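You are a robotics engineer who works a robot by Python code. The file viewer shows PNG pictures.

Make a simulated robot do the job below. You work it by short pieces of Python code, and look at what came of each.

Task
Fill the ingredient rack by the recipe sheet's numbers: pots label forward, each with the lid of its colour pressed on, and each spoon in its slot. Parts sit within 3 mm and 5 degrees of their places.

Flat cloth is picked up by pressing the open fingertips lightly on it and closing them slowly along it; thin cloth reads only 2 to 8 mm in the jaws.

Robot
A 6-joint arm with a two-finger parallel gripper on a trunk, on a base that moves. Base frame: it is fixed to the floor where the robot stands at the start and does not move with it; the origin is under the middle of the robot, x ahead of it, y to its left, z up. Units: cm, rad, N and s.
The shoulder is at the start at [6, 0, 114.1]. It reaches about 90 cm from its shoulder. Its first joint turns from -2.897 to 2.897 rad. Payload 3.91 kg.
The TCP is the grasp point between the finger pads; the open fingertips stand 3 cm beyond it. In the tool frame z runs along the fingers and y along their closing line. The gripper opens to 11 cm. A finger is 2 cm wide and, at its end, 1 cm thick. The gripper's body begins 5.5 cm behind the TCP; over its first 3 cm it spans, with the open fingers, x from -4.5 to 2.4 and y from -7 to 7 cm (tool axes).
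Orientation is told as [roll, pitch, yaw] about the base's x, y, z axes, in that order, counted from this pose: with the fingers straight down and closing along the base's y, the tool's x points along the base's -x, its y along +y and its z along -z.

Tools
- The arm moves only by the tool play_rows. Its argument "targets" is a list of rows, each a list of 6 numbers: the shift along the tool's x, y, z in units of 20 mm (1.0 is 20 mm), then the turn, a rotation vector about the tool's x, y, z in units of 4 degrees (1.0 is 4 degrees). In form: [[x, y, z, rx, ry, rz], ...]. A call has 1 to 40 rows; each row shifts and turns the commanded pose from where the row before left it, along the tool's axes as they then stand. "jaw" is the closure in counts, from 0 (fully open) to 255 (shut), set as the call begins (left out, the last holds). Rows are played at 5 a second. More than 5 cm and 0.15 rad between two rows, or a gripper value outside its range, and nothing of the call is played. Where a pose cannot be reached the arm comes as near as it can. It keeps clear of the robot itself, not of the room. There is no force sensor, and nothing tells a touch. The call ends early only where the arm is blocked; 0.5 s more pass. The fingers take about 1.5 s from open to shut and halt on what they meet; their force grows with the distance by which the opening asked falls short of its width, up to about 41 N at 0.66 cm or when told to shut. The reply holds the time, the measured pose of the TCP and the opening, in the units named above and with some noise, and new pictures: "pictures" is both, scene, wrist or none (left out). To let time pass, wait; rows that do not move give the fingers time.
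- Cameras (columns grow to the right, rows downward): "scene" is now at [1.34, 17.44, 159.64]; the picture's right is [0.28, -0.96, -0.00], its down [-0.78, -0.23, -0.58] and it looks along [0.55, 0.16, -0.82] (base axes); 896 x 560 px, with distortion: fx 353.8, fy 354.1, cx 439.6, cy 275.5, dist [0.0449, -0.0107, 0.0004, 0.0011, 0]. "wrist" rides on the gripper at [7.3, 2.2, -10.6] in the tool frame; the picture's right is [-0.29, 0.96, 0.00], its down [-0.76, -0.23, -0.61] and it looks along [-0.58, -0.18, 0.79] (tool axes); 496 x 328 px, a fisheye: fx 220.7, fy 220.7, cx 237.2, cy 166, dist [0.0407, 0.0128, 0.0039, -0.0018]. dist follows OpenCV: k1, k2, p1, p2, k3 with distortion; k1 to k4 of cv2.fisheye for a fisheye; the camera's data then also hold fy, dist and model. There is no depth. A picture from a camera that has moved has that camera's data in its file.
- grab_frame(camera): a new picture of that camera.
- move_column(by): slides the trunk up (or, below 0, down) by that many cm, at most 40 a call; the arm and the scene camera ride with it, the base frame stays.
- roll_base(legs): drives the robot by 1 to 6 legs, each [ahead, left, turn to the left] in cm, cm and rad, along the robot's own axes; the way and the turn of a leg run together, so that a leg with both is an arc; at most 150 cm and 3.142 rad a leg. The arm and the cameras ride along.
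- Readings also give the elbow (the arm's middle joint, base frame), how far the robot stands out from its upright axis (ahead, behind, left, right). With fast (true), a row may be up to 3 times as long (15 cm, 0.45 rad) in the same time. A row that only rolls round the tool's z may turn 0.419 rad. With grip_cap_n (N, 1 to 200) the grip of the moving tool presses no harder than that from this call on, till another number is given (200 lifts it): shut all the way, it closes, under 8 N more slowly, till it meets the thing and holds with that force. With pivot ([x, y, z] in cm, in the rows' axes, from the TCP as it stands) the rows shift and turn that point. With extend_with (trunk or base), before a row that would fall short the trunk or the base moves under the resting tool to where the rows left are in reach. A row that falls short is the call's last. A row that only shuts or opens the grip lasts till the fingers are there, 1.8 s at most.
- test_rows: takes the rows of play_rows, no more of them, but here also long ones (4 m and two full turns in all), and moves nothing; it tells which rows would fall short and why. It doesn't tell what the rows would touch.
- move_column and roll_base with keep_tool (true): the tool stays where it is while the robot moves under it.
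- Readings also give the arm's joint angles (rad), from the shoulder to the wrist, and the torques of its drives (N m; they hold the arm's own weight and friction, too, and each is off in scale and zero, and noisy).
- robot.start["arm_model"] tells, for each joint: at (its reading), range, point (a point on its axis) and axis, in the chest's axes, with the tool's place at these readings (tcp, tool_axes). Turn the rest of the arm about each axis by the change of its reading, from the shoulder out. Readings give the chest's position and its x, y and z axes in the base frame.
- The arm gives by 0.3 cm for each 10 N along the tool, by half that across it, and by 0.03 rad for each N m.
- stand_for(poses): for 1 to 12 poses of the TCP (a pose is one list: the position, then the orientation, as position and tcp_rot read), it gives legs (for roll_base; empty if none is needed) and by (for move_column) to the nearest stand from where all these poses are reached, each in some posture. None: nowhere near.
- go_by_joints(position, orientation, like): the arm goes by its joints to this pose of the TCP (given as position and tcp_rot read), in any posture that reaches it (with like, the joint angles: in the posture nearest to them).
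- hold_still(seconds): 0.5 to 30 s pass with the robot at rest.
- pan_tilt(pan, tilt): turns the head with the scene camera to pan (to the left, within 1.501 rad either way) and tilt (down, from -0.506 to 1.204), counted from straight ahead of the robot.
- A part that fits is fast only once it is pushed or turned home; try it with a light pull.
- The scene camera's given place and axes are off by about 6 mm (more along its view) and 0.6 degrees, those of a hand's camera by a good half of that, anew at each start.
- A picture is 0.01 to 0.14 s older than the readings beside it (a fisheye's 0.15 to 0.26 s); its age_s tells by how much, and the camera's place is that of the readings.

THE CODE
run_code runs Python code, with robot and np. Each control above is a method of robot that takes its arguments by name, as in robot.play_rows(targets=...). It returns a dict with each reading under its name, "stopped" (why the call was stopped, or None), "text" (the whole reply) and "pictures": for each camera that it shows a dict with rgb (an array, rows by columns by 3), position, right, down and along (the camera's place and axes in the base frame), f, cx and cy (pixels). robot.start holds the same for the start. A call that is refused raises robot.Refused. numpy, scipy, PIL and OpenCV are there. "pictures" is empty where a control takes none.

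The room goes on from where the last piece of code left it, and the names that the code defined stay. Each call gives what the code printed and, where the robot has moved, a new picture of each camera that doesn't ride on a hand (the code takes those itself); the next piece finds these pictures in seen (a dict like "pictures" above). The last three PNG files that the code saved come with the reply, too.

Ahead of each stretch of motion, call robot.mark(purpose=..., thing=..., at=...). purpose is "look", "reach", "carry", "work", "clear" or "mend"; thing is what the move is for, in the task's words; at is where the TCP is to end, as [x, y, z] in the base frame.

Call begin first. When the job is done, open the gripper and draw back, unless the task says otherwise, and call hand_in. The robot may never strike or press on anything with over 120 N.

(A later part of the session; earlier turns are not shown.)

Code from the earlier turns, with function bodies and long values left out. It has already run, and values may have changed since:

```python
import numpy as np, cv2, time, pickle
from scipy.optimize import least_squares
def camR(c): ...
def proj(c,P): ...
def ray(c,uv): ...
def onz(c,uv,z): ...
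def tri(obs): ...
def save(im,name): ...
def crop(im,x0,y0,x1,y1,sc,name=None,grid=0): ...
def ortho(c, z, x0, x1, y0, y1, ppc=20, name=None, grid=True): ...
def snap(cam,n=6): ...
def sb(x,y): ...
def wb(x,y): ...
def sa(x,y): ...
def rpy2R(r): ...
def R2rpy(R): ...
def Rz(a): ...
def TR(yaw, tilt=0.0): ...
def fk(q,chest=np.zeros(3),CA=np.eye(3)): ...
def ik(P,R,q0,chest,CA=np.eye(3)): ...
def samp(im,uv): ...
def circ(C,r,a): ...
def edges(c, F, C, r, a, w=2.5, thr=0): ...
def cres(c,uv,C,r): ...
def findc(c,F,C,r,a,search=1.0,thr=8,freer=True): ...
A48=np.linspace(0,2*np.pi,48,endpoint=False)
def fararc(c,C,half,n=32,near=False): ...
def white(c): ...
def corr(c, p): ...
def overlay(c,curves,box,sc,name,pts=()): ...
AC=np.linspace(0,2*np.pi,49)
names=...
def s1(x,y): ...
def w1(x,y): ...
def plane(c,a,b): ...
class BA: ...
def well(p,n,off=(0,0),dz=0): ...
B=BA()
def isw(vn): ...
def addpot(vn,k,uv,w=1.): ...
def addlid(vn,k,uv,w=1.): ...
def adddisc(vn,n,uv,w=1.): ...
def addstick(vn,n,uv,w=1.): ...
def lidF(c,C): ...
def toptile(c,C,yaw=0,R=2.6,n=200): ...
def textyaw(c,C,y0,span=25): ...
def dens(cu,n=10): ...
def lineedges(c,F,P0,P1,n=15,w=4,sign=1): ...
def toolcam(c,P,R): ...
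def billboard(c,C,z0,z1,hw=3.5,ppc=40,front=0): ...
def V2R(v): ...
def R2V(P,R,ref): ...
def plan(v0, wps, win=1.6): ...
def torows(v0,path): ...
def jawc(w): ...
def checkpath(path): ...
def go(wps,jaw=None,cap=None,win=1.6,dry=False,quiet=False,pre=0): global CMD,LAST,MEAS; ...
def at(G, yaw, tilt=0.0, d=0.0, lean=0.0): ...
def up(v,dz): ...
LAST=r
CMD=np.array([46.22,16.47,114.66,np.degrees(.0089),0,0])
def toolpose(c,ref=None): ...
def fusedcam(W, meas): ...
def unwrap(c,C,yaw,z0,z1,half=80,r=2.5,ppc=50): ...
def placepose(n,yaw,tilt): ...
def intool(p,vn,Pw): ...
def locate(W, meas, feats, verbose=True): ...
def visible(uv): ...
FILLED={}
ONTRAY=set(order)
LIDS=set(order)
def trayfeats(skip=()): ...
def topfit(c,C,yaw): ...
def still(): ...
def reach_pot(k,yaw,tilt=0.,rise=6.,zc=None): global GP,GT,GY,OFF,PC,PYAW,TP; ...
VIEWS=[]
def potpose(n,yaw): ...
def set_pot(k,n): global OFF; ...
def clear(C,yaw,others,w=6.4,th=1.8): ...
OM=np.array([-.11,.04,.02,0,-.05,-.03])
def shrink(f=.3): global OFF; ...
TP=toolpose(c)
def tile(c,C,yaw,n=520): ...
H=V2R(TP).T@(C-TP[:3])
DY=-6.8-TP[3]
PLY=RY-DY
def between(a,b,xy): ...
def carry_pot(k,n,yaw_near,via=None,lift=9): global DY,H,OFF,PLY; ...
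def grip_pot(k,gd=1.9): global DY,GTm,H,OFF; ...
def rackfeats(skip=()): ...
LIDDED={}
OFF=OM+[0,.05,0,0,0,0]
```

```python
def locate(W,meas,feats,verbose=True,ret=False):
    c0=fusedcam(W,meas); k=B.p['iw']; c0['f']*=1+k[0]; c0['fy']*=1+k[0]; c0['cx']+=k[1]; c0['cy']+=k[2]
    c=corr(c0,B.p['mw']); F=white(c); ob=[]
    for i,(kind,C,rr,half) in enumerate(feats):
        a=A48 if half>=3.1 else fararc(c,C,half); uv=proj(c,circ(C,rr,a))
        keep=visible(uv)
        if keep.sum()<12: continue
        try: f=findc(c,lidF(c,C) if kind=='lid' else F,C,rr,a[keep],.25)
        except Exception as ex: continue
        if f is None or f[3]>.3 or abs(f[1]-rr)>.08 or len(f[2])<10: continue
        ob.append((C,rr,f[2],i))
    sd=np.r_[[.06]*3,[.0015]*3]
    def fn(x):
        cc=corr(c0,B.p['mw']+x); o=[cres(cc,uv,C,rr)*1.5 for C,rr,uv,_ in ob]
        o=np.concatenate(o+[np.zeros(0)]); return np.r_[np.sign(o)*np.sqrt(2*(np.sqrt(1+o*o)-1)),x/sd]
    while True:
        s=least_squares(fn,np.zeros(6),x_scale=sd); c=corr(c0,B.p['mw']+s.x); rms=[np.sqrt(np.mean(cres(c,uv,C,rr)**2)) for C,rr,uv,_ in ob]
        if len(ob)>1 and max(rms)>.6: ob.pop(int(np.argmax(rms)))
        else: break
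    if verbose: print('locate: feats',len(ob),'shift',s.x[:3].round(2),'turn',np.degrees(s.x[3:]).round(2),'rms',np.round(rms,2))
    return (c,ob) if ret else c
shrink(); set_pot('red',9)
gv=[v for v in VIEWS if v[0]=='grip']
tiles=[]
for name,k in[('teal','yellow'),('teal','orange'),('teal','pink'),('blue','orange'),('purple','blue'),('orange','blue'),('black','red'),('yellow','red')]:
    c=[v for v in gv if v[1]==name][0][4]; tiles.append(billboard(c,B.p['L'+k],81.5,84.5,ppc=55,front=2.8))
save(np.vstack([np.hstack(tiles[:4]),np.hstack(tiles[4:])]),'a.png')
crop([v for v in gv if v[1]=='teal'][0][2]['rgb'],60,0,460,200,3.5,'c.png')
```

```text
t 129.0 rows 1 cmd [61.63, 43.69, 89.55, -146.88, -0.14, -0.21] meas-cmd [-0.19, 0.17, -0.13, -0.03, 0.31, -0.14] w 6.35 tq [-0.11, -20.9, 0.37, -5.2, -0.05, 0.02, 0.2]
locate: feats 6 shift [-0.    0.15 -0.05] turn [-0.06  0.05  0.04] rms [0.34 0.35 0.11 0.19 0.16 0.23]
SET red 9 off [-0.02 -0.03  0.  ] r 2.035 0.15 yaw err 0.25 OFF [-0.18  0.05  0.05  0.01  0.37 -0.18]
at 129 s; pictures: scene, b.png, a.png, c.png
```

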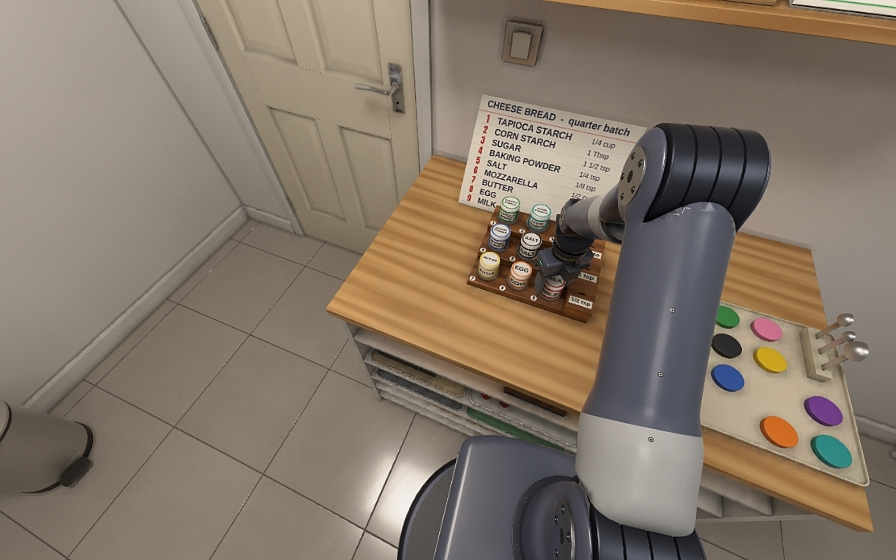

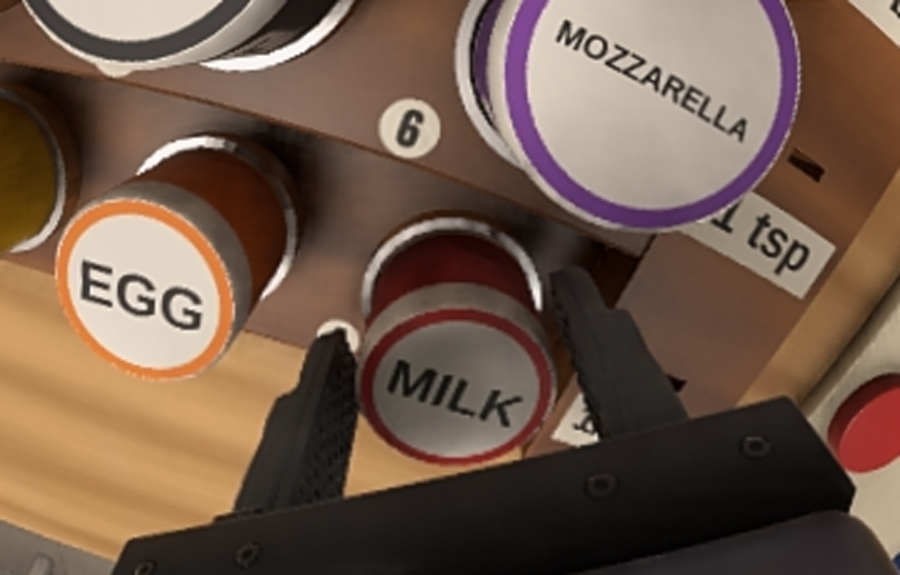

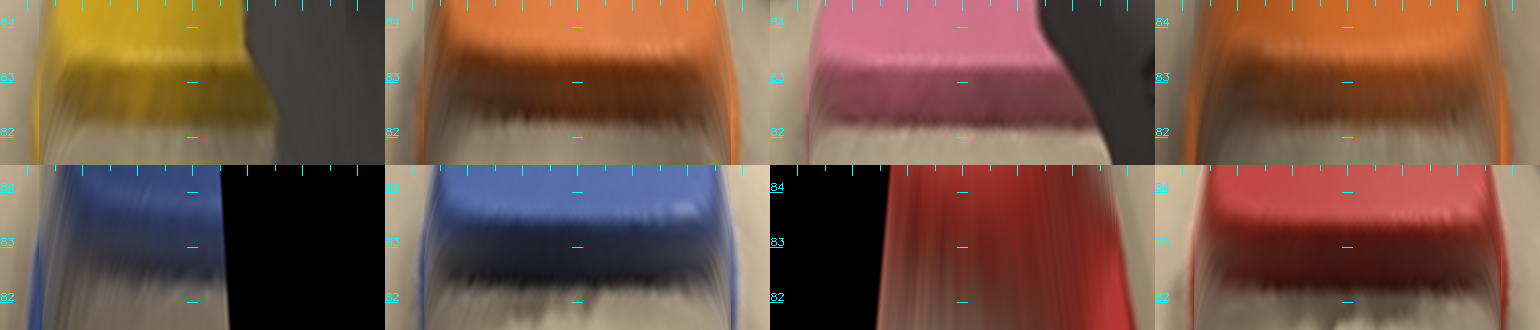

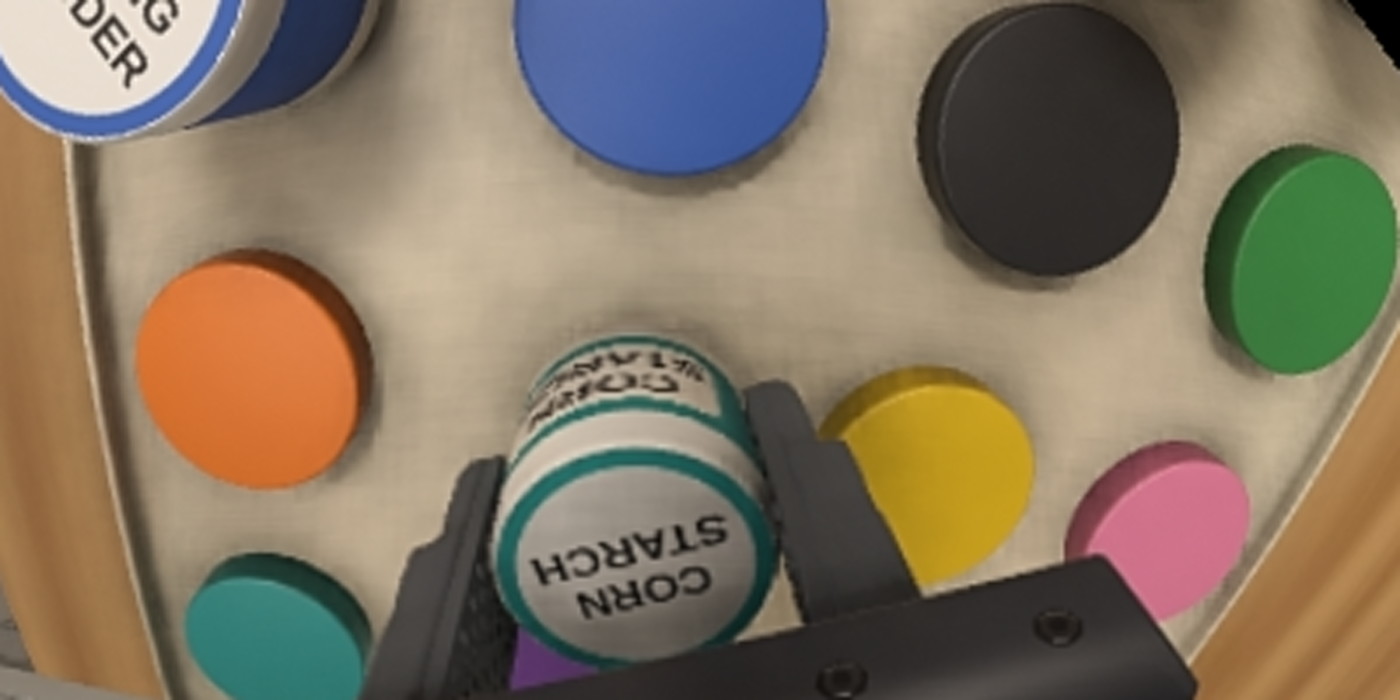

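```python
def scam(S):
    k=B.p['is']; d=corr(S,B.p['ms']); d['f']*=1+k[0]; d['fy']*=1+k[0]; d['cx']+=k[1]; d['cy']+=k[2]; return d
SB=scam(snap('scene',8))
def plane_img(c,O,e1,e2,u0,u1,v0,v1,ppc=40,grid=True,gam=1.):
    u=u0+(np.arange(int((u1-u0)*ppc))+.5)/ppc; v=v1-(np.arange(int((v1-v0)*ppc))+.5)/ppc; U,Vv=np.meshgrid(u,v)
    uv=proj(c,np.array(O)+U[...,None]*np.array(e1)+Vv[...,None]*np.array(e2)).astype(np.float32)
    o=cv2.remap(c['rgb'].astype(np.float32),uv[...,0],uv[...,1],cv2.INTER_CUBIC); o=(255*(np.clip(o,0,255)/255)**gam).astype(np.uint8)
    if grid:
        for a in range(int(np.ceil(u0)),int(np.floor(u1))+1): x=int((a-u0)*ppc); cv2.line(o,(x,0),(x,8),(0,255,255),1); cv2.putText(o,str(a),(x-8,20),0,.38,(0,255,255),1)
        for a in range(int(np.ceil(v0)),int(np.floor(v1))+1): y=int((v1-a)*ppc); cv2.line(o,(0,y),(8,y),(0,255,255),1); cv2.putText(o,str(a),(10,y+4),0,.38,(0,255,255),1)
    return o
ortho(SB,82.9,35,75,-20,28,22,'a.png')
ims=[crop(SB['rgb'],795,300,880,395,7,None,10),crop(B.cam('S0')['rgb'],600,240,685,335,7,None,10)]; save(np.hstack(ims),'b.png')
out=[]
for v in VIEWS:
    uv=proj(v[4],np.array([[58.7,-13.7,95],[62.5,-14,93],[66.5,-14.4,94],[62,-14,85]])); 
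    if visible(uv).sum()>=2 and v[0] in('hover','grip'): out.append(v); print(v[0],v[1],uv.round(0).tolist())
save(np.vstack([np.hstack([crop(v[2]['rgb'],0,0,496,260,1.4) for v in out[i:i+2]]) for i in range(0,len(out)-1,2)][:3]),'c.png')
```

```text
Traceback (most recent call last):
  File "code42", line 19, in <module>
    save(np.vstack([np.hstack([crop(v[2]['rgb'],0,0,496,260,1.4) for v in out[i:i+2]]) for i in range(0,len(out)-1,2)][:3]),'c.png')
         ~~~~~~~~~^^^^^^^^^^^^^^^^^^^^^^^^^^^^^^^^^^^^^^^^^^^^^^^^^^^^^^^^^^^^^^^^^^^^^^^^^^^^^^^^^^^^^^^^^^^^^^^^^^^^^^^^^
ValueError: need at least one array to concatenate
at 129 s; pictures: a.png, b.png
```

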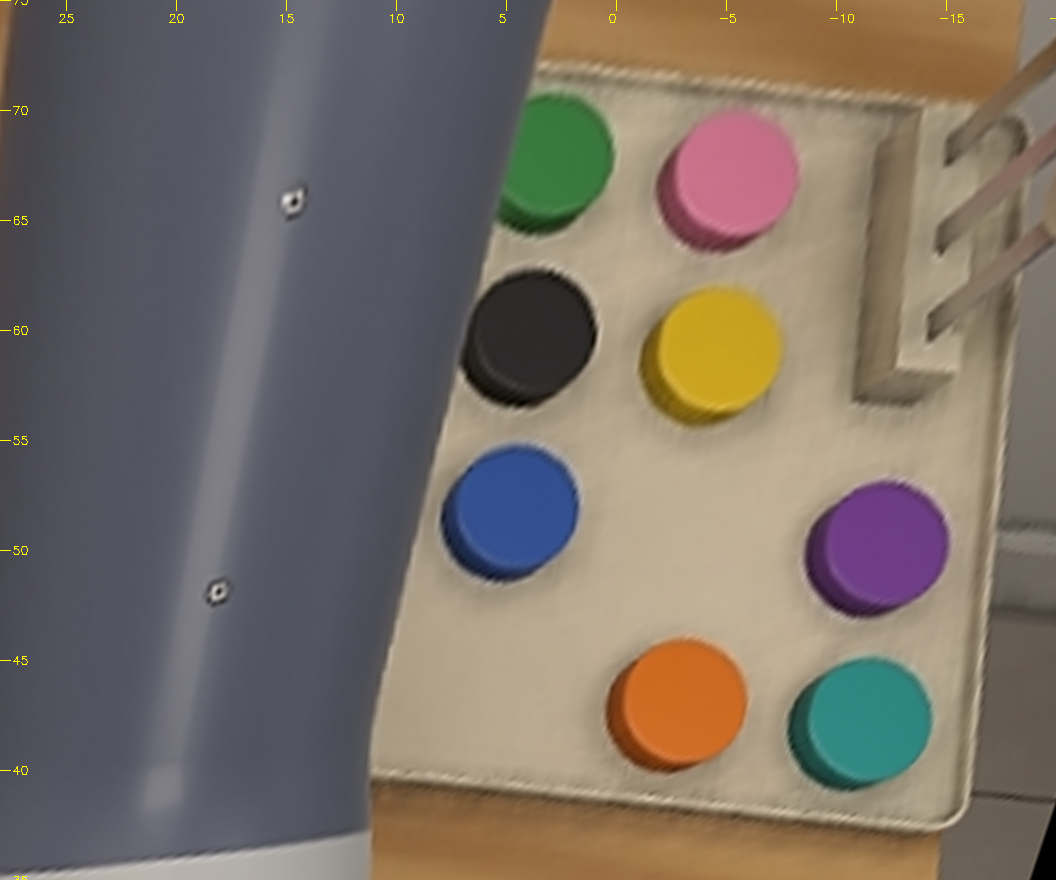

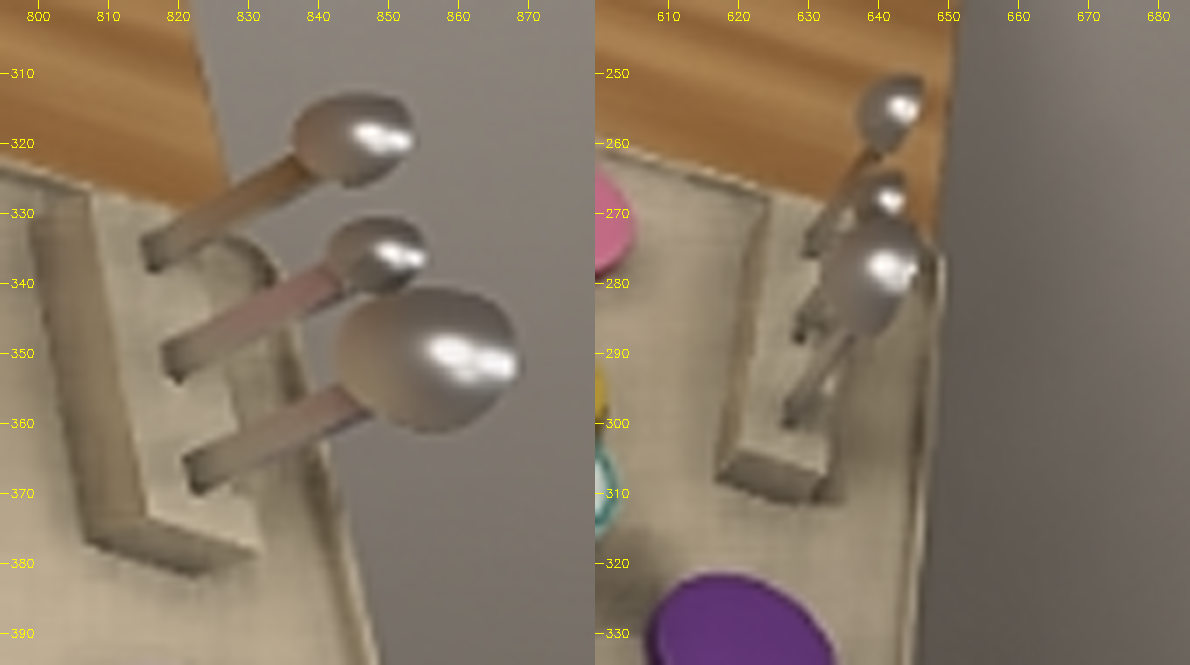

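```python
def pb(x,y): return np.array([795+x/7-.5,300+y/7-.5])
def p0(x,y): return np.array([605+x/12-.5,240+y/12-.5])
def pw(x,y): return np.array([280+x/12-.5,110+y/12-.5])
cS0,cW0=B.cam('S0'),B.cam('W0')
for n,a,b,w in[('top FL',(146,517),(187,769),(326,187)),('top FR',(262,554),(338,808),(178,203)),('bot FL',(84,541),(146,823),(296,127)),('slot1',(194,474),(272,712),(259,283)),('slot2',(174,362),(291,566),(265,467)),('slot3',(150,253),(309,417),(269,624))]:
    print(n,*[np.round(x,2).tolist() for x in tri([(SB,pb(*a)),(cS0,p0(*b)),(cW0,pw(*w))])])
for n,a,b in[('top BL',(88,196),(240,343))]:
    print(n,*[np.round(x,2).tolist() for x in tri([(SB,pb(*a)),(cS0,p0(*b))])])
s1_=tri([(SB,pb(194,474)),(cS0,p0(272,712)),(cW0,pw(259,283))])[0]; s3_=tri([(SB,pb(150,253)),(cS0,p0(309,417)),(cW0,pw(269,624))])[0]
hy=np.arctan2(*(s3_-s1_)[1::-1]); print(np.degrees(hy)); e1=Rz(hy)[:,0]; e2=Rz(hy)[:,1]; HO=(s1_+s3_)/2*[1,1,0]
save(np.hstack([plane_img(c,HO,e1,[0,0,1],-8,8,81,99,36) for c in(SB,cS0,B.cam('W1'))]),'a.png')
save(np.hstack([plane_img(c,HO+e1*x,-e2,[0,0,1],-4,4,81,99,36) for c,x in((cW0,-4),(cW0,0),(cS0,-4),(cS0,4))]),'b.png')
```

```text
top FL [57.29, -11.32, 84.38] [[-0.06, -0.2], [0.08, 0.04], [-0.0, -0.15]]
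top FR [56.93, -14.04, 84.55] [[0.16, -0.19], [-0.12, 0.52], [0.16, 0.35]]
bot FL [57.24, -11.31, 82.24] [[0.15, 0.11], [-0.16, 0.15], [0.04, 0.26]]
slot1 [58.98, -12.83, 84.56] [[-0.01, 0.29], [-0.04, 0.21], [0.17, 0.49]]
slot2 [62.89, -13.25, 84.57] [[-0.19, 0.16], [0.17, -0.08], [0.07, 0.05]]
slot3 [66.85, -13.61, 84.54] [[-0.2, 0.27], [0.04, 0.35], [0.22, 0.6]]
top BL [68.36, -12.11, 84.83] [[-0.06, 0.1], [0.04, -0.09]]
-5.678921355063913
at 129 s; pictures: a.png, b.png
```

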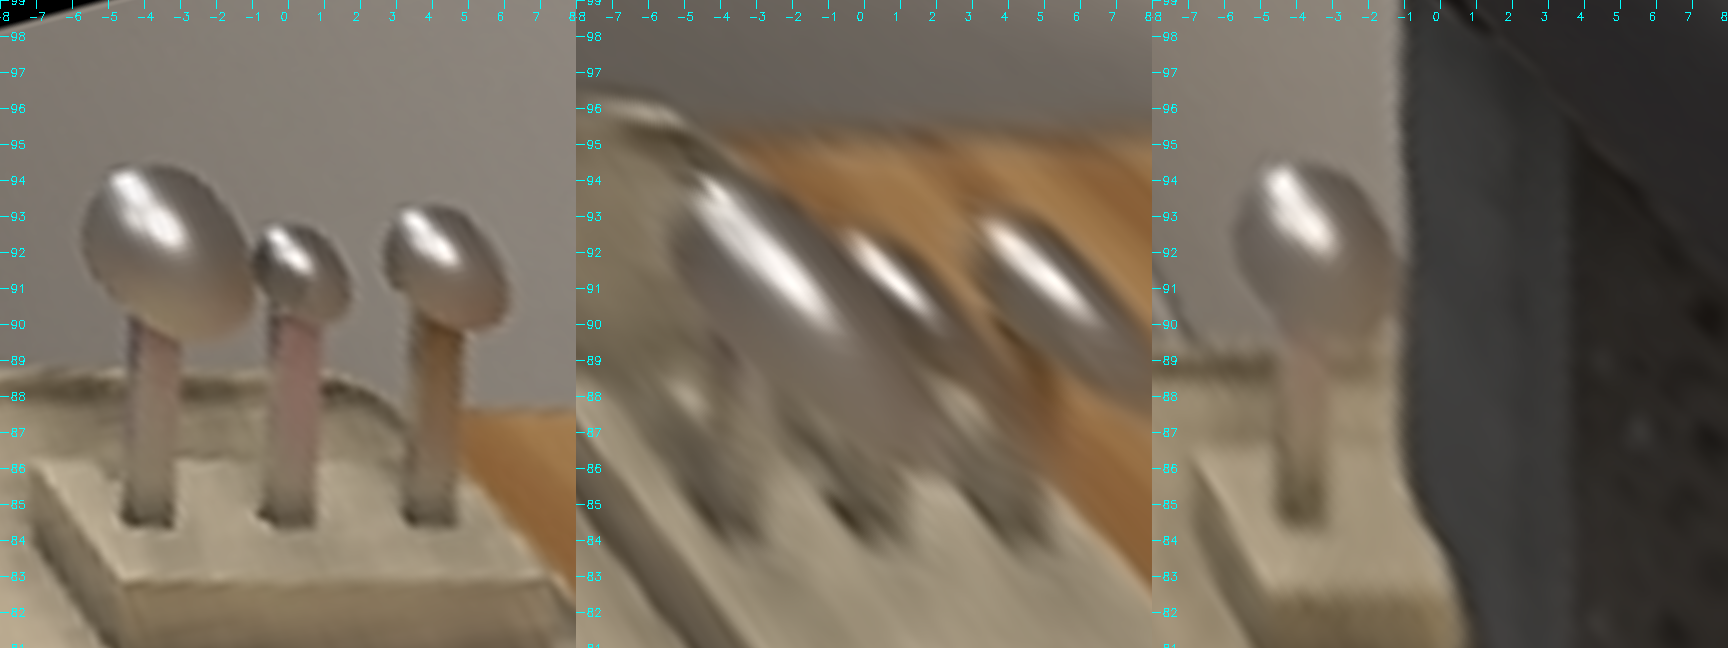

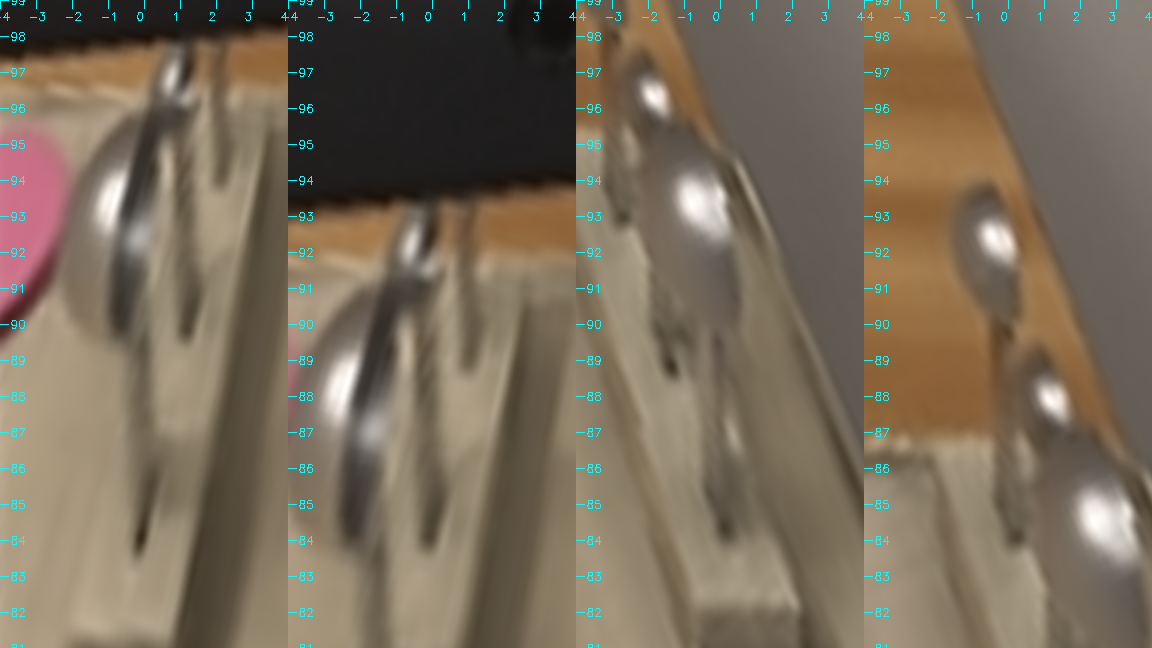

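```python
def boxcurves(v,x0,x1,y0,y1,z0,z1):
    R=V2R(v); cs=[]
    for z in(z0,z1): cs.append(dens(np.array([[x0,y0,z],[x1,y0,z],[x1,y1,z],[x0,y1,z],[x0,y0,z]]))@R.T+v[:3])
    for x in(x0,x1):
        for y in(y0,y1): cs.append(np.array([[x,y,z0],[x,y,z1]])@R.T+v[:3])
    return cs
a=dict(SB); a['rgb']=255*(SB['rgb']/255)**.6
i1=overlay(a,boxcurves(CMD+OFF,-4.5,2.4,-7,7,-5.5,-8.5),(520,195,620,310),7,None)
a=dict(cS0); a['rgb']=255*(cS0['rgb']/255)**.6
i2=overlay(a,boxcurves(np.array([40.61,-21.43,114.63,0,0,0]),-4.5,2.4,-7,7,-5.5,-8.5),(715,200,896,361),5,None)
save(np.hstack([i1,i2]),'a.png')
T=B.cam('T')
for uv in[(110,216),(375,157),(96,251),(401,200),(78,305),(438,275)]:
    d=ray(T,uv); print(uv,(T['position']+d*(2.4-T['position'][0])/d[0]).round(2))
ortho(B.cam('W1'),82.9,35,77,-20,30,22,'b.png')
```

```text
(110, 216) [ 2.4  -5.34 -5.62]
(375, 157) [ 2.4   5.48 -5.55]
(96, 251) [ 2.4  -5.19 -7.46]
(401, 200) [ 2.4   5.34 -7.57]
(78, 305) [ 2.4  -4.97 -9.68]
(438, 275) [ 2.4   5.17 -9.88]
at 129 s; pictures: a.png, b.png
```

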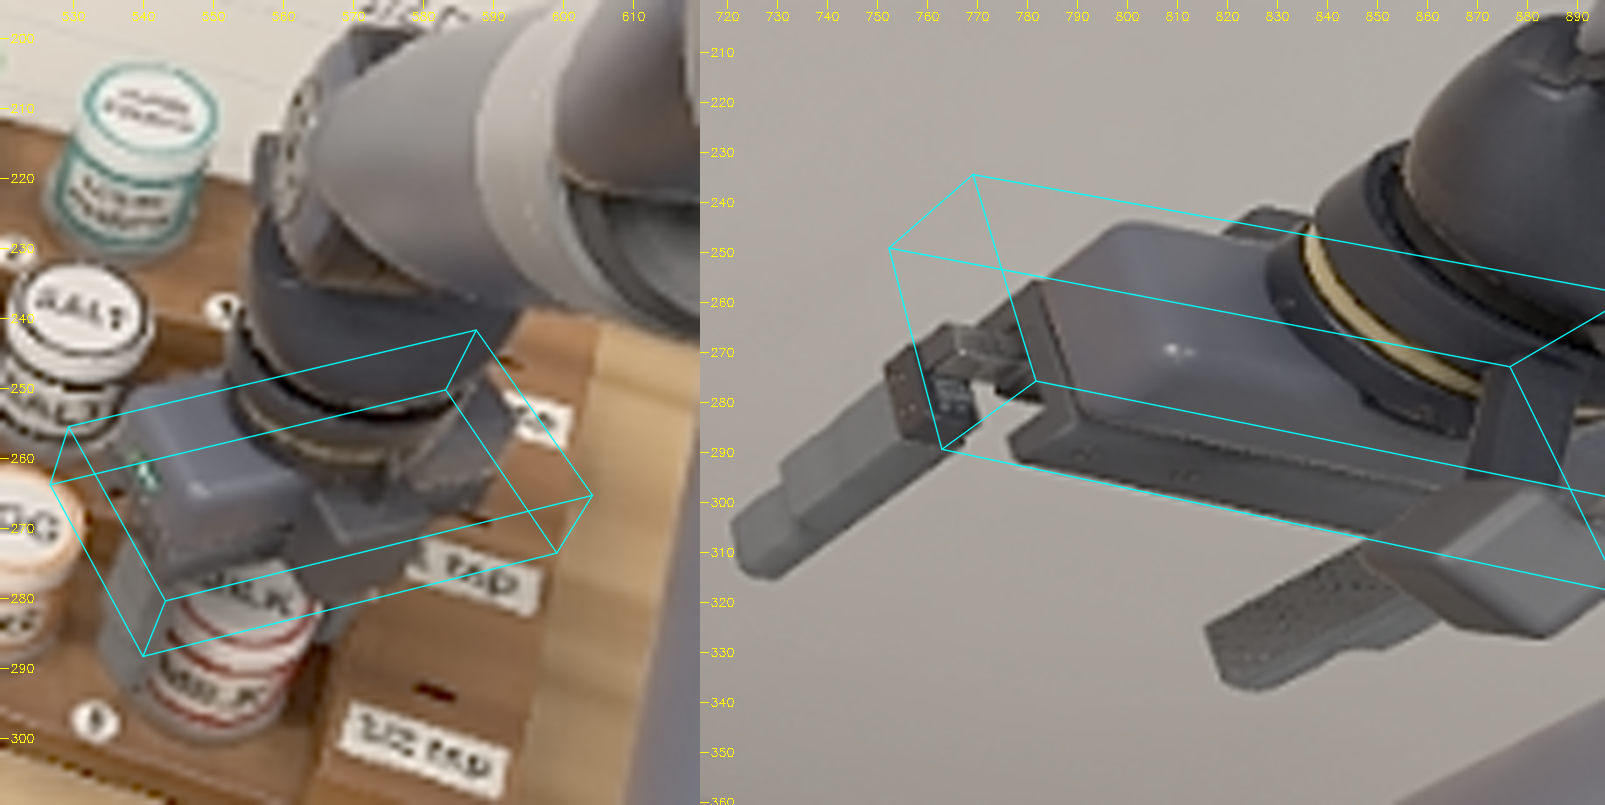

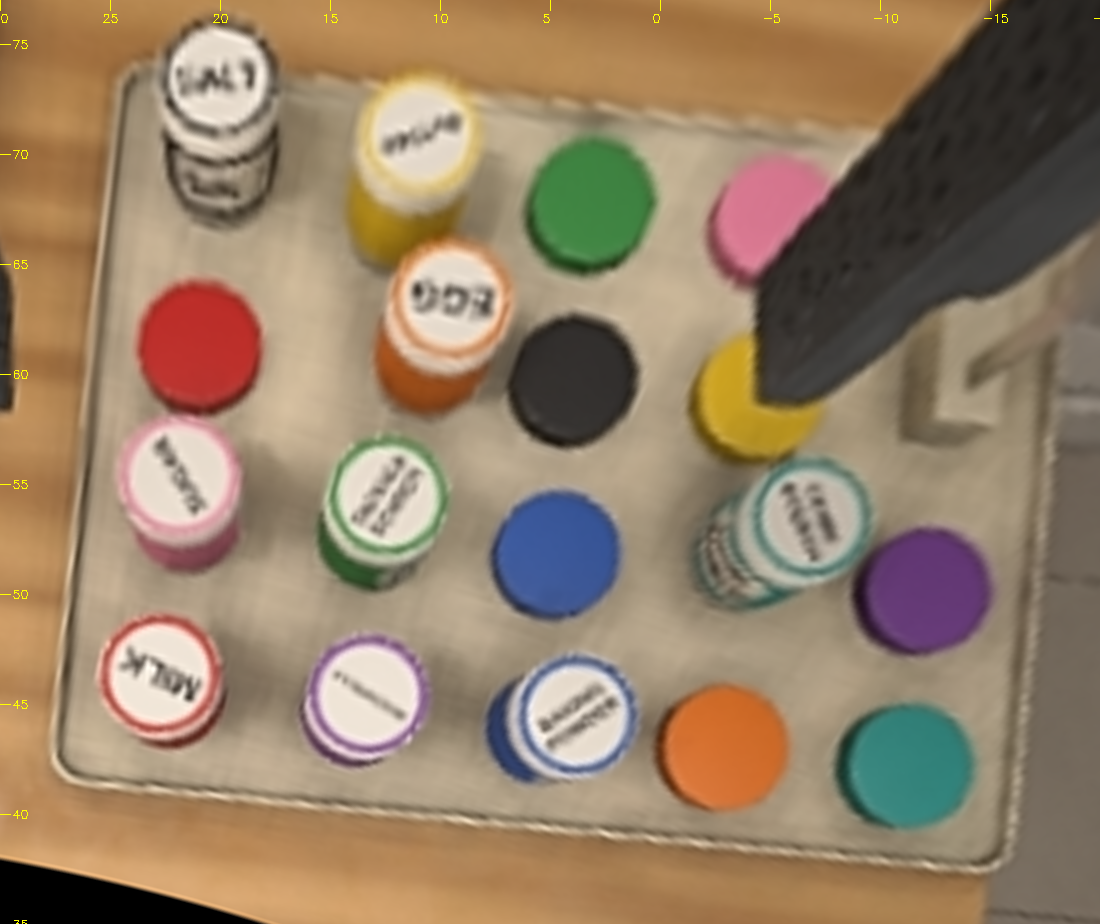

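```python
ZB=82.27; RL=2.80; ZT=B.p['zz'][1]; LH=ZT-ZB
def chromaF(c,C):
    im=c['rgb'].astype(float); col=np.median(samp(im,proj(c,circ(C,1.2,A48))),0)
    ring=proj(c,circ(np.array(C)-[0,0,1.],3.5,A48)); bg=np.median(samp(im,ring[visible(ring)]),0)
    if col.max()-col.min()<25: return -im.mean(2)
    b=bg/np.linalg.norm(bg); d=col-(col@b)*b; d/=np.linalg.norm(d)
    return (im@d)/(im.mean(2)+25)*100
def lidfit(c,C,search=.3,draw=None):
    C=np.array(C,float); F=chromaF(c,C); dz=np.array([0,0,LH])
    for it,w in enumerate((4 if search>.1 else 2,2,1.5)):
        a=fararc(c,C,1.25,30); a=a[visible(proj(c,circ(C,RL,a)))]; u1,_=edges(c,F,C,RL,a,w,2)
        a=fararc(c,C,1.25,30,near=True); a=a[visible(proj(c,circ(C-dz,RL,a)))]; u2,_=edges(c,F,C-dz,RL,a,w,2)
        s=least_squares(lambda x:np.r_[cres(c,u1,np.r_[x[:2],C[2]],x[2]),cres(c,u2,np.r_[x[:2],C[2]-LH],x[2])],[C[0],C[1],RL],loss='soft_l1',f_scale=.2); C[:2]=s.x[:2]
    if draw: 
        m=proj(c,C).astype(int); overlay(c,[circ(C,RL,AC),circ(C-dz,RL,AC)],(max(m[0]-110,0),max(m[1]-70,0),m[0]+110,m[1]+70),4,draw,[u1,u2])
    return C,s.x[2],np.sqrt(np.mean(np.minimum(s.fun**2,1))),len(u1),len(u2)
def lidgrip(C,yaw,tilt):
    return at(np.r_[C[:2],ZB+.17+.95*np.sin(np.radians(tilt))+.4],yaw,tilt,2.6)
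def reach_lid(k,yaw,tilt=0.,rise=6.,via=None,zb=6.5):
    global GY,GT,OFF,TP,LC
    GY,GT=yaw,tilt; C=np.r_[B.p['L'+k],ZT]; GP=lidgrip(C,yaw,tilt)
    robot.mark(purpose='reach',thing=k+' lid',at=GP[:3].round(1).tolist())
    OFF=OM.copy(); a=up(CMD,rise); b=up(GP-OFF,zb); h=up(GP-OFF,3.)
    mid=[]
    if via: m=between(a,b,np.array(via[:2])); m[2]=via[2]; mid=[(m,4.7)]
    go([(a,3)]+mid+[(b,4.7),(h,2.2),(up(h,-.05),.05)],jaw=jawc(6.8))
    W=snap('wrist',5); c=locate(W,MEAS,trayfeats()); TP=toolpose(c); OFF=TP-CMD
    LC,rr,e,n1,n2=lidfit(c,C,draw='a.png')
    print('OFF',OFF.round(2),'lid d',(LC-C).round(2),round(rr,3),round(e,2),n1,n2); VIEWS.append(('lhover',k,W,MEAS.copy(),c))
reach_lid('green',-25,10,rise=6,via=(63.5,30,95.5))
```

```text
t 134.4 rows 22 cmd [67.33, 3.34, 88.5, -25.0, 10.05, 0.03] meas-cmd [-0.05, 0.17, 0.03, -0.1, 0.03, 0.14] w 6.86 tq [-0.21, -25.13, 0.27, -6.51, 0.06, -0.19, 0.17]
locate: feats 3 shift [-0.15  0.02  0.05] turn [-0.   -0.05 -0.1 ] rms [0.14 0.3  0.25]
OFF [-0.18  0.01 -0.07 -0.04 -0.02  0.15] lid d [-0.05  0.04  0.  ] 2.74 0.19 30 27
at 134 s; pictures: scene, a.png
```

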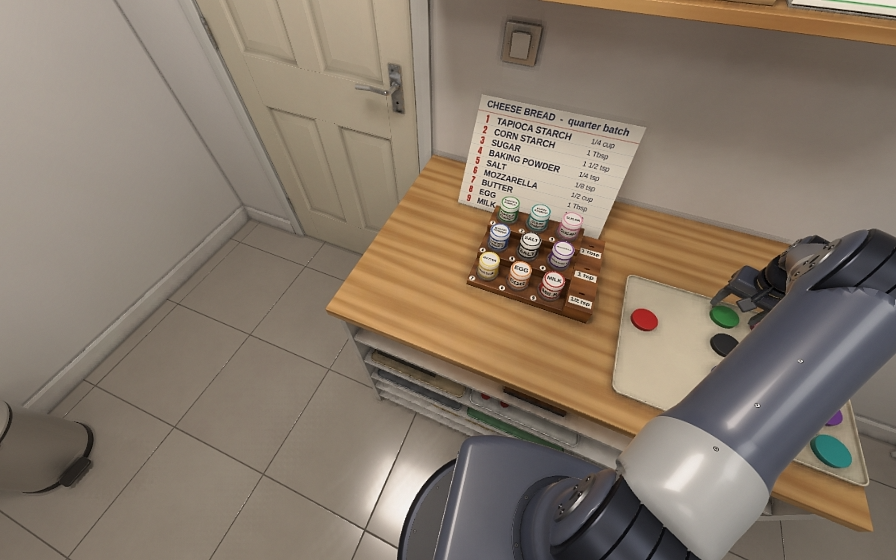

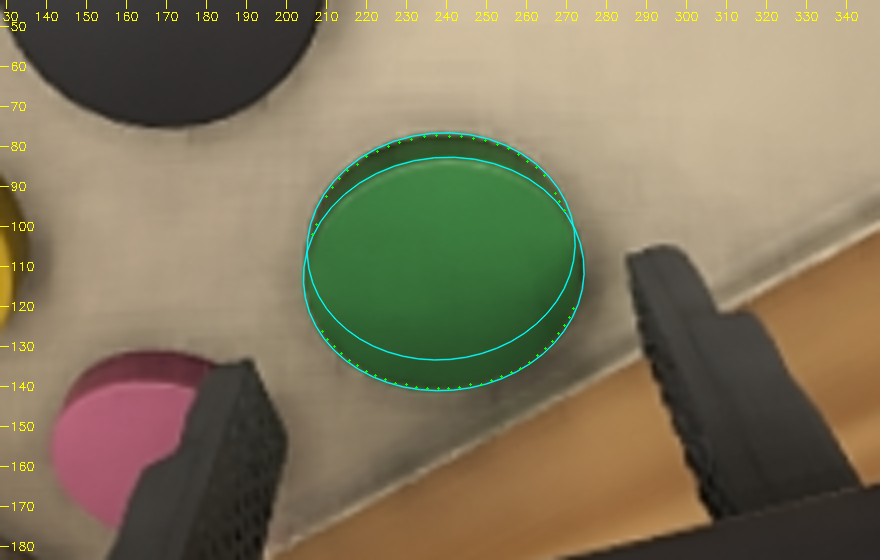

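```python
def grip_lid(k):
    global HL,OFF,GTm,WREF
    shrink(.4); g=lidgrip(LC,GY,GT)
    go([(g-OFF,1.3)],quiet=True); go([],jaw=255,cap=40,pre=1)
    assert 5.2<LAST['gripper_width']<5.8
    LIDS.discard(k); W=snap('wrist',5); c=locate(W,MEAS,trayfeats()); TP=toolpose(c); OFF=TP-CMD
    C,rr,e,n1,n2=lidfit(c,LC,draw='b.png'); HL=V2R(TP).T@(C-TP[:3]); GTm=TP[4:].copy(); WREF=W
    print('grip OFF',OFF.round(2),'HL',HL.round(2),'moved',(C-LC).round(2),round(rr,3),round(e,2),n1,n2); VIEWS.append(('lgrip',k,W,MEAS.copy(),c))
grip_lid('green')
```

```text
t 136.7 rows 2 cmd [67.31, 3.39, 85.58, -24.99, 10.04, -0.04] meas-cmd [-0.09, 0.08, 0.12, -0.11, -0.18, 0.16] w 5.5 tq [-0.05, -24.92, 0.36, -6.74, 0.06, -0.19, 0.15]
locate: feats 2 shift [-0.03 -0.01  0.03] turn [ 0.02  0.05 -0.  ] rms [0.18 0.25]
grip OFF [-0.23  0.04 -0.03 -0.08 -0.26  0.09] HL [-0.16  0.    2.27] moved [-0.01 -0.02  0.  ] 2.755 0.13 26 24
at 137 s; pictures: scene, b.png
```

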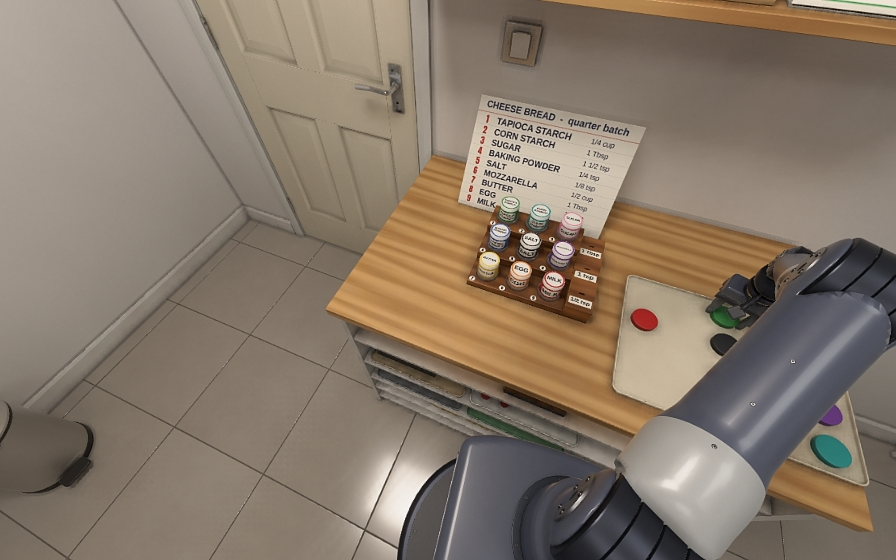

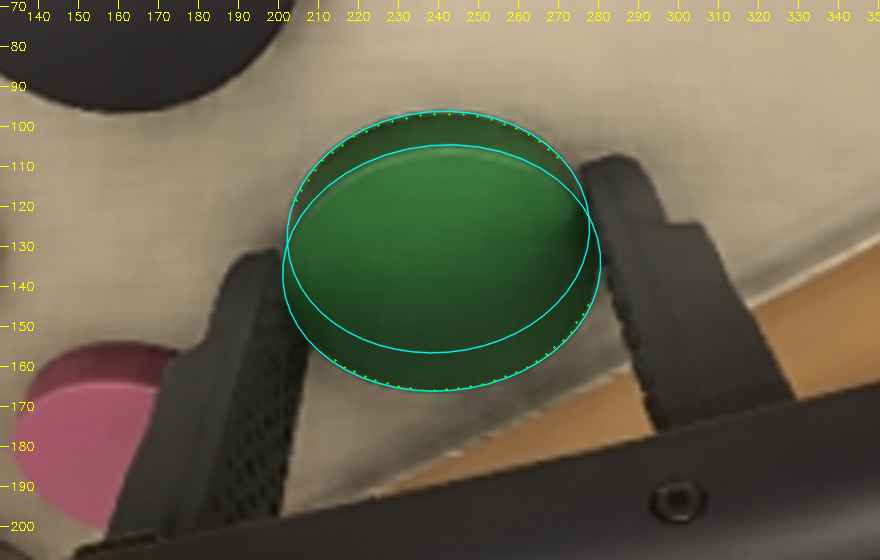

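```python
def lidpose(n,yaw,dz):
    # the lid's top dz above the pot's top
    v=np.r_[0,0,0,yaw,GTm]; v[:3]=FILLED[n]+[0,0,dz]-V2R(v)@HL; return v
def lidfeats():
    return rackfeats()+[('lid',C,RL,1.3) for n,C in LIDDED.items()]
def inhand(W,W0_):
    # shift of the held lid's outline in the picture, against the picture at the grip
    T=B.cam('T'); out=[]
    return out
def carry_lid(k,n,yaw,lift=5,ygate=33):
    global OFF,PLY,TP,CV
    PLY=yaw; OFF=OM+[0,.05,0,0,0,0]; pl=lidpose(n,yaw,.2)
    robot.mark(purpose='carry',thing=k+' lid onto the '+names[k]+' pot',at=pl[:3].round(1).tolist())
    h=lidpose(n,yaw,LH+1.1)-OFF; a=up(CMD,lift); b=up(h,1.8); f=(ygate-a[1])/(b[1]-a[1]); m=a+(b-a)*f; m[2]=b[2]
    go([(a,2.5),(m,4.7),(b,4.7),(h,1.3),(up(h,-.05),.05)])
    W=snap('wrist',5); c=locate(W,MEAS,[f for f in lidfeats() if np.linalg.norm(f[1]-FILLED[n])>1]); TP=toolpose(c); OFF=TP-CMD; CV=c
    Lt=TP[:3]+V2R(TP)@HL; print('OFF',OFF.round(2),'lid-pot',(Lt-FILLED[n]).round(2),'tilt err',(TP[4:]-GTm).round(2),'w',LAST['gripper_width'])
    overlay(c,[circ(Lt,RL,AC),circ(Lt-[0,0,LH],RL,AC),circ(FILLED[n],2.03,AC[:]),circ(FILLED[n],2.4,AC[:])],(130,40,350,200),4,'a.png'); VIEWS.append(('lover',k,W,MEAS.copy(),c))
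carry_lid('green',1,5)
```

```text
t 141.6 rows 19 cmd [78.26, 58.13, 99.05, 5.0, 9.83, 0.08] meas-cmd [-0.1, 0.09, 0.06, -0.36, -0.09, 0.26] w 5.5 tq [0.15, -26.29, 0.35, -7.72, -0.08, -0.17, 0.12]
locate: feats 9 shift [-0.08  0.07 -0.02] turn [-0.03 -0.01 -0.04] rms [0.15 0.15 0.17 0.14 0.14 0.15 0.21 0.1  0.1 ]
OFF [-0.13 -0.03  0.14 -0.28 -0.14  0.24] lid-pot [-0.02 -0.13  2.25] tilt err [-0.09  0.27] w 5.5
at 142 s; pictures: scene, a.png
```

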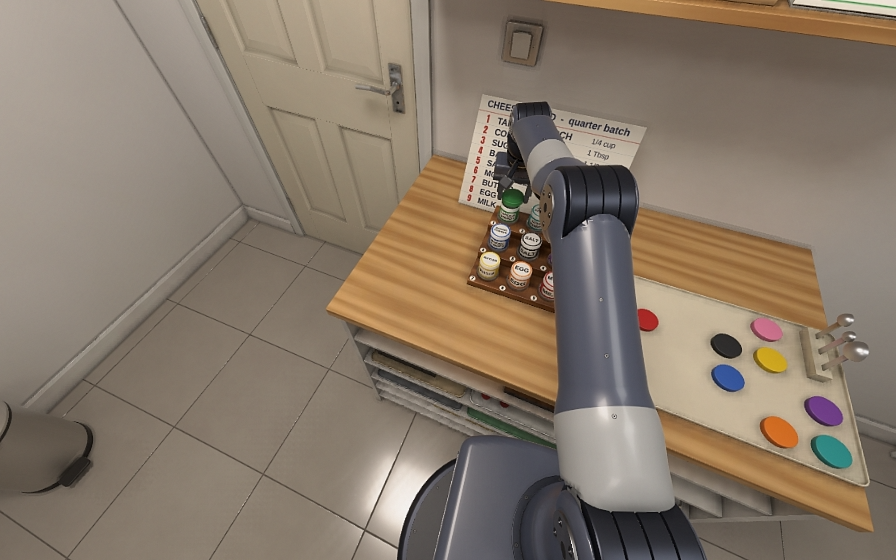

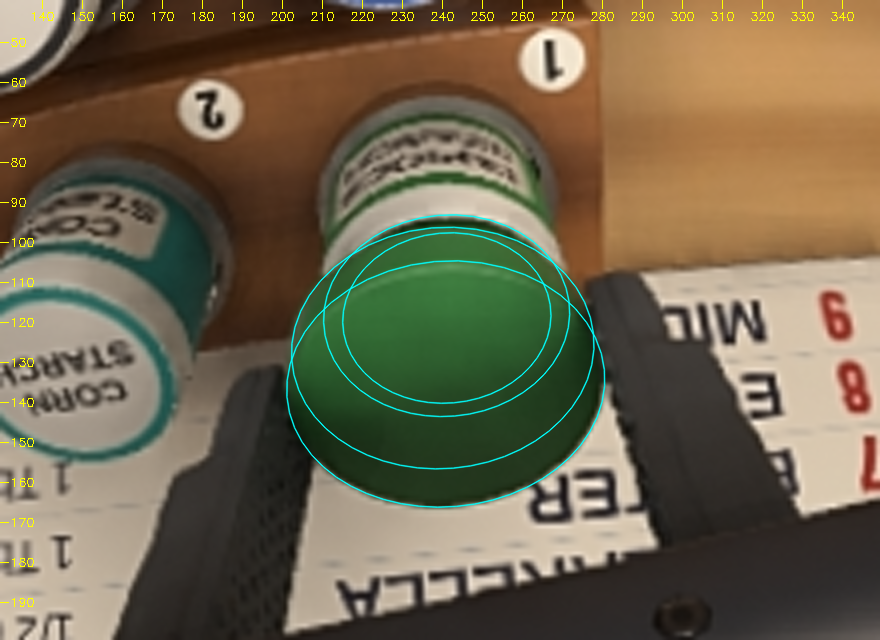

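```python
def lidlook(k,n,name='a.png',tag=''):
    global TP,CV
    W=snap('wrist',5); c=locate(W,MEAS,[f for f in lidfeats() if np.linalg.norm(f[1]-FILLED[n])>1]); TP=toolpose(c); CV=c
    Lt=TP[:3]+V2R(TP)@HL; print(tag,'TP-CMD',(TP-CMD).round(2),'lid-pot',(Lt-FILLED[n]).round(2),'w',LAST['gripper_width'])
    VIEWS.append(('l'+tag,k,W,MEAS.copy(),c)); fl=well(B.p,n)[2]
    return overlay(c,[circ(Lt,RL,AC),circ(Lt-[0,0,LH],RL,AC),circ(np.r_[FILLED[n][:2],fl+1.1],2.5,fararc(c,FILLED[n],1.2,near=True))],(160,50,320,190),4.5,name)
shrink(.5); n=1; k='green'
robot.mark(purpose='work',thing='press the green lid home',at=lidpose(n,PLY,.1)[:3].round(1).tolist())
go([(lidpose(n,PLY,LH+.4)-OFF,.7),(lidpose(n,PLY,-.45)-OFF,.6),(lidpose(n,PLY,-.5)-OFF,.05)])
_=lidlook(k,n,tag='press')
```

```text
t 143.3 rows 7 cmd [78.27, 58.21, 96.36, 5.14, 9.87, -0.05] meas-cmd [-0.1, 0.12, 0.72, -0.16, 0.33, -0.06] w 5.5 tq [0.54, -17.57, 0.42, -3.4, -0.26, 0.12, 0.21]
locate: feats 9 shift [-0.12  0.07 -0.03] turn [ 0.05 -0.03 -0.08] rms [0.11 0.15 0.14 0.29 0.15 0.19 0.17 0.11 0.11]
press TP-CMD [-0.1  -0.04  0.77 -0.14  0.18 -0.05] lid-pot [ 0.03 -0.04  0.19] w 5.5
at 143 s; pictures: scene, a.png
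```

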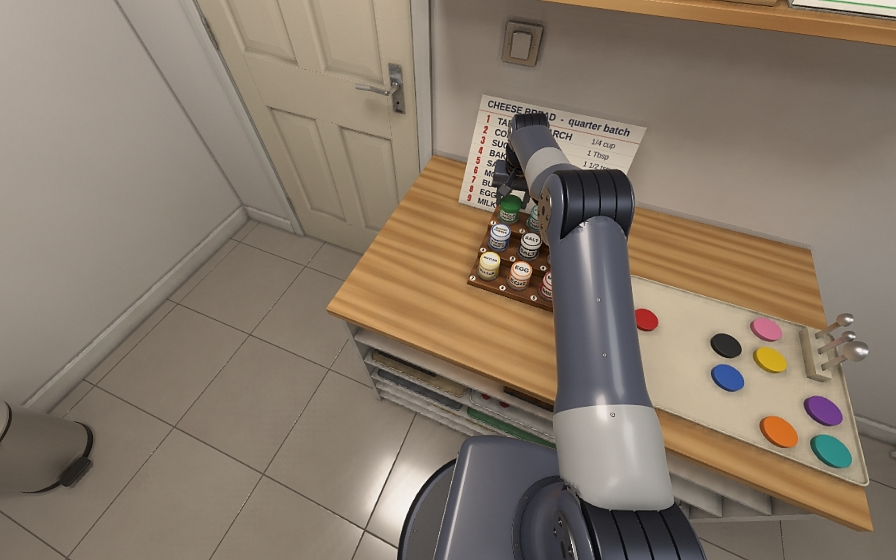

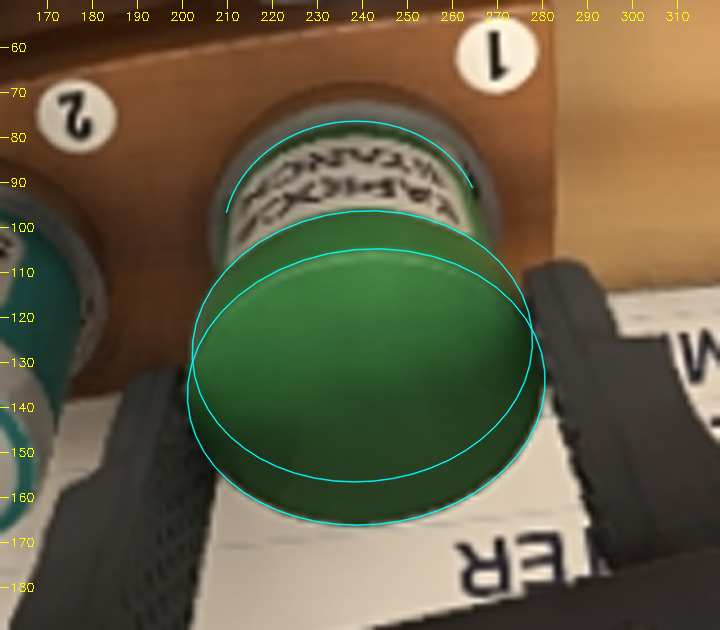

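```python
go([(lidpose(n,PLY,-1.25)-OFF,.5),(lidpose(n,PLY,-1.3)-OFF,.05)])
_=lidlook(k,n,tag='press2')
```

```text
t 144.3 rows 5 cmd [78.27, 58.21, 95.56, 5.14, 9.87, -0.05] meas-cmd [-0.1, 0.13, 1.51, -0.21, 0.67, -0.06] w 5.5 tq [0.45, -10.14, 0.37, 0.29, 0.01, 0.27, 0.16]
locate: feats 9 shift [-0.09  0.06 -0.07] turn [-0.02 -0.02 -0.03] rms [0.13 0.12 0.16 0.27 0.13 0.17 0.18 0.12 0.11]
press2 TP-CMD [-0.12 -0.03  1.55 -0.14  0.65 -0.03] lid-pot [ 0.03 -0.03  0.18] w 5.5
at 144 s; pictures: scene, a.png
```

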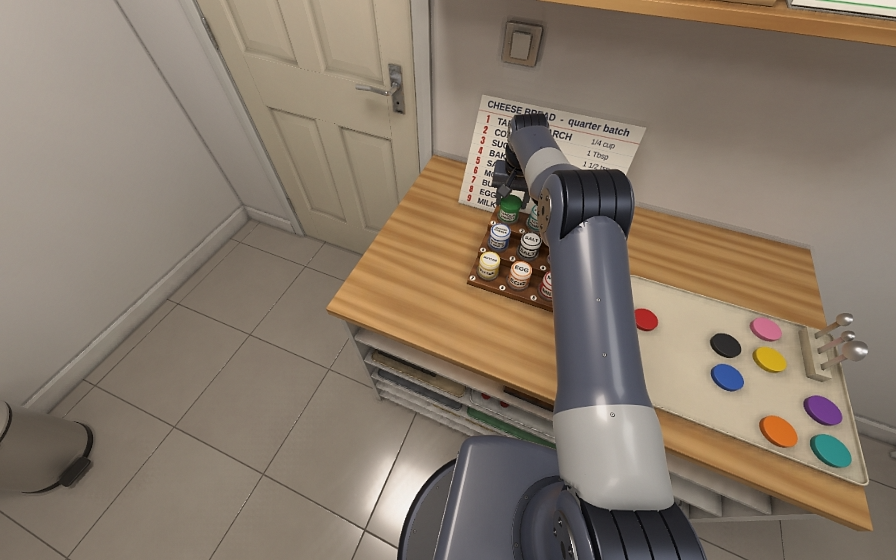

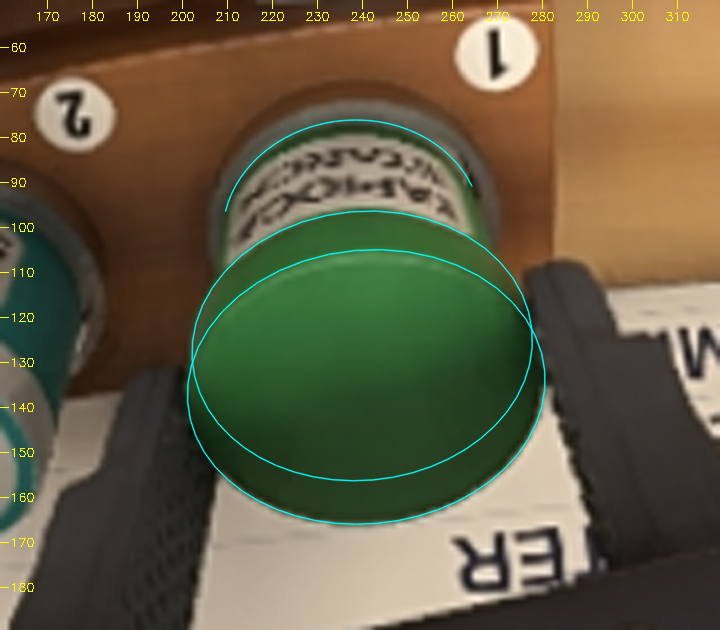

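```python
robot.mark(purpose='work',thing='light pull on the green lid',at=lidpose(n,PLY,.62)[:3].round(1).tolist())
Wp=VIEWS[-1][2]
go([(lidpose(n,PLY,.6)-OFF,.8),(lidpose(n,PLY,.62)-OFF,.02)])
im=lidlook(k,n,tag='pull',name=None)
save(np.hstack([crop(Wp['rgb'],190,60,290,130,8),crop(VIEWS[-1][2]['rgb'],190,60,290,130,8)]),'a.png')
```

```text
t 145.4 rows 5 cmd [78.27, 58.21, 97.48, 5.14, 9.87, -0.05] meas-cmd [-0.07, 0.17, -0.05, -0.16, 0.1, -0.12] w 5.5 tq [0.65, -26.2, 0.33, -7.08, -0.33, 0.27, 0.14]
locate: feats 9 shift [-0.14 -0.12  0.06] turn [ 0.03 -0.05 -0.04] rms [0.14 0.1  0.15 0.33 0.12 0.16 0.21 0.1  0.09]
pull TP-CMD [-0.11 -0.02 -0.2  -0.14  0.03 -0.13] lid-pot [ 0.01 -0.02  0.34] w 5.5
at 145 s; pictures: scene, a.png
```

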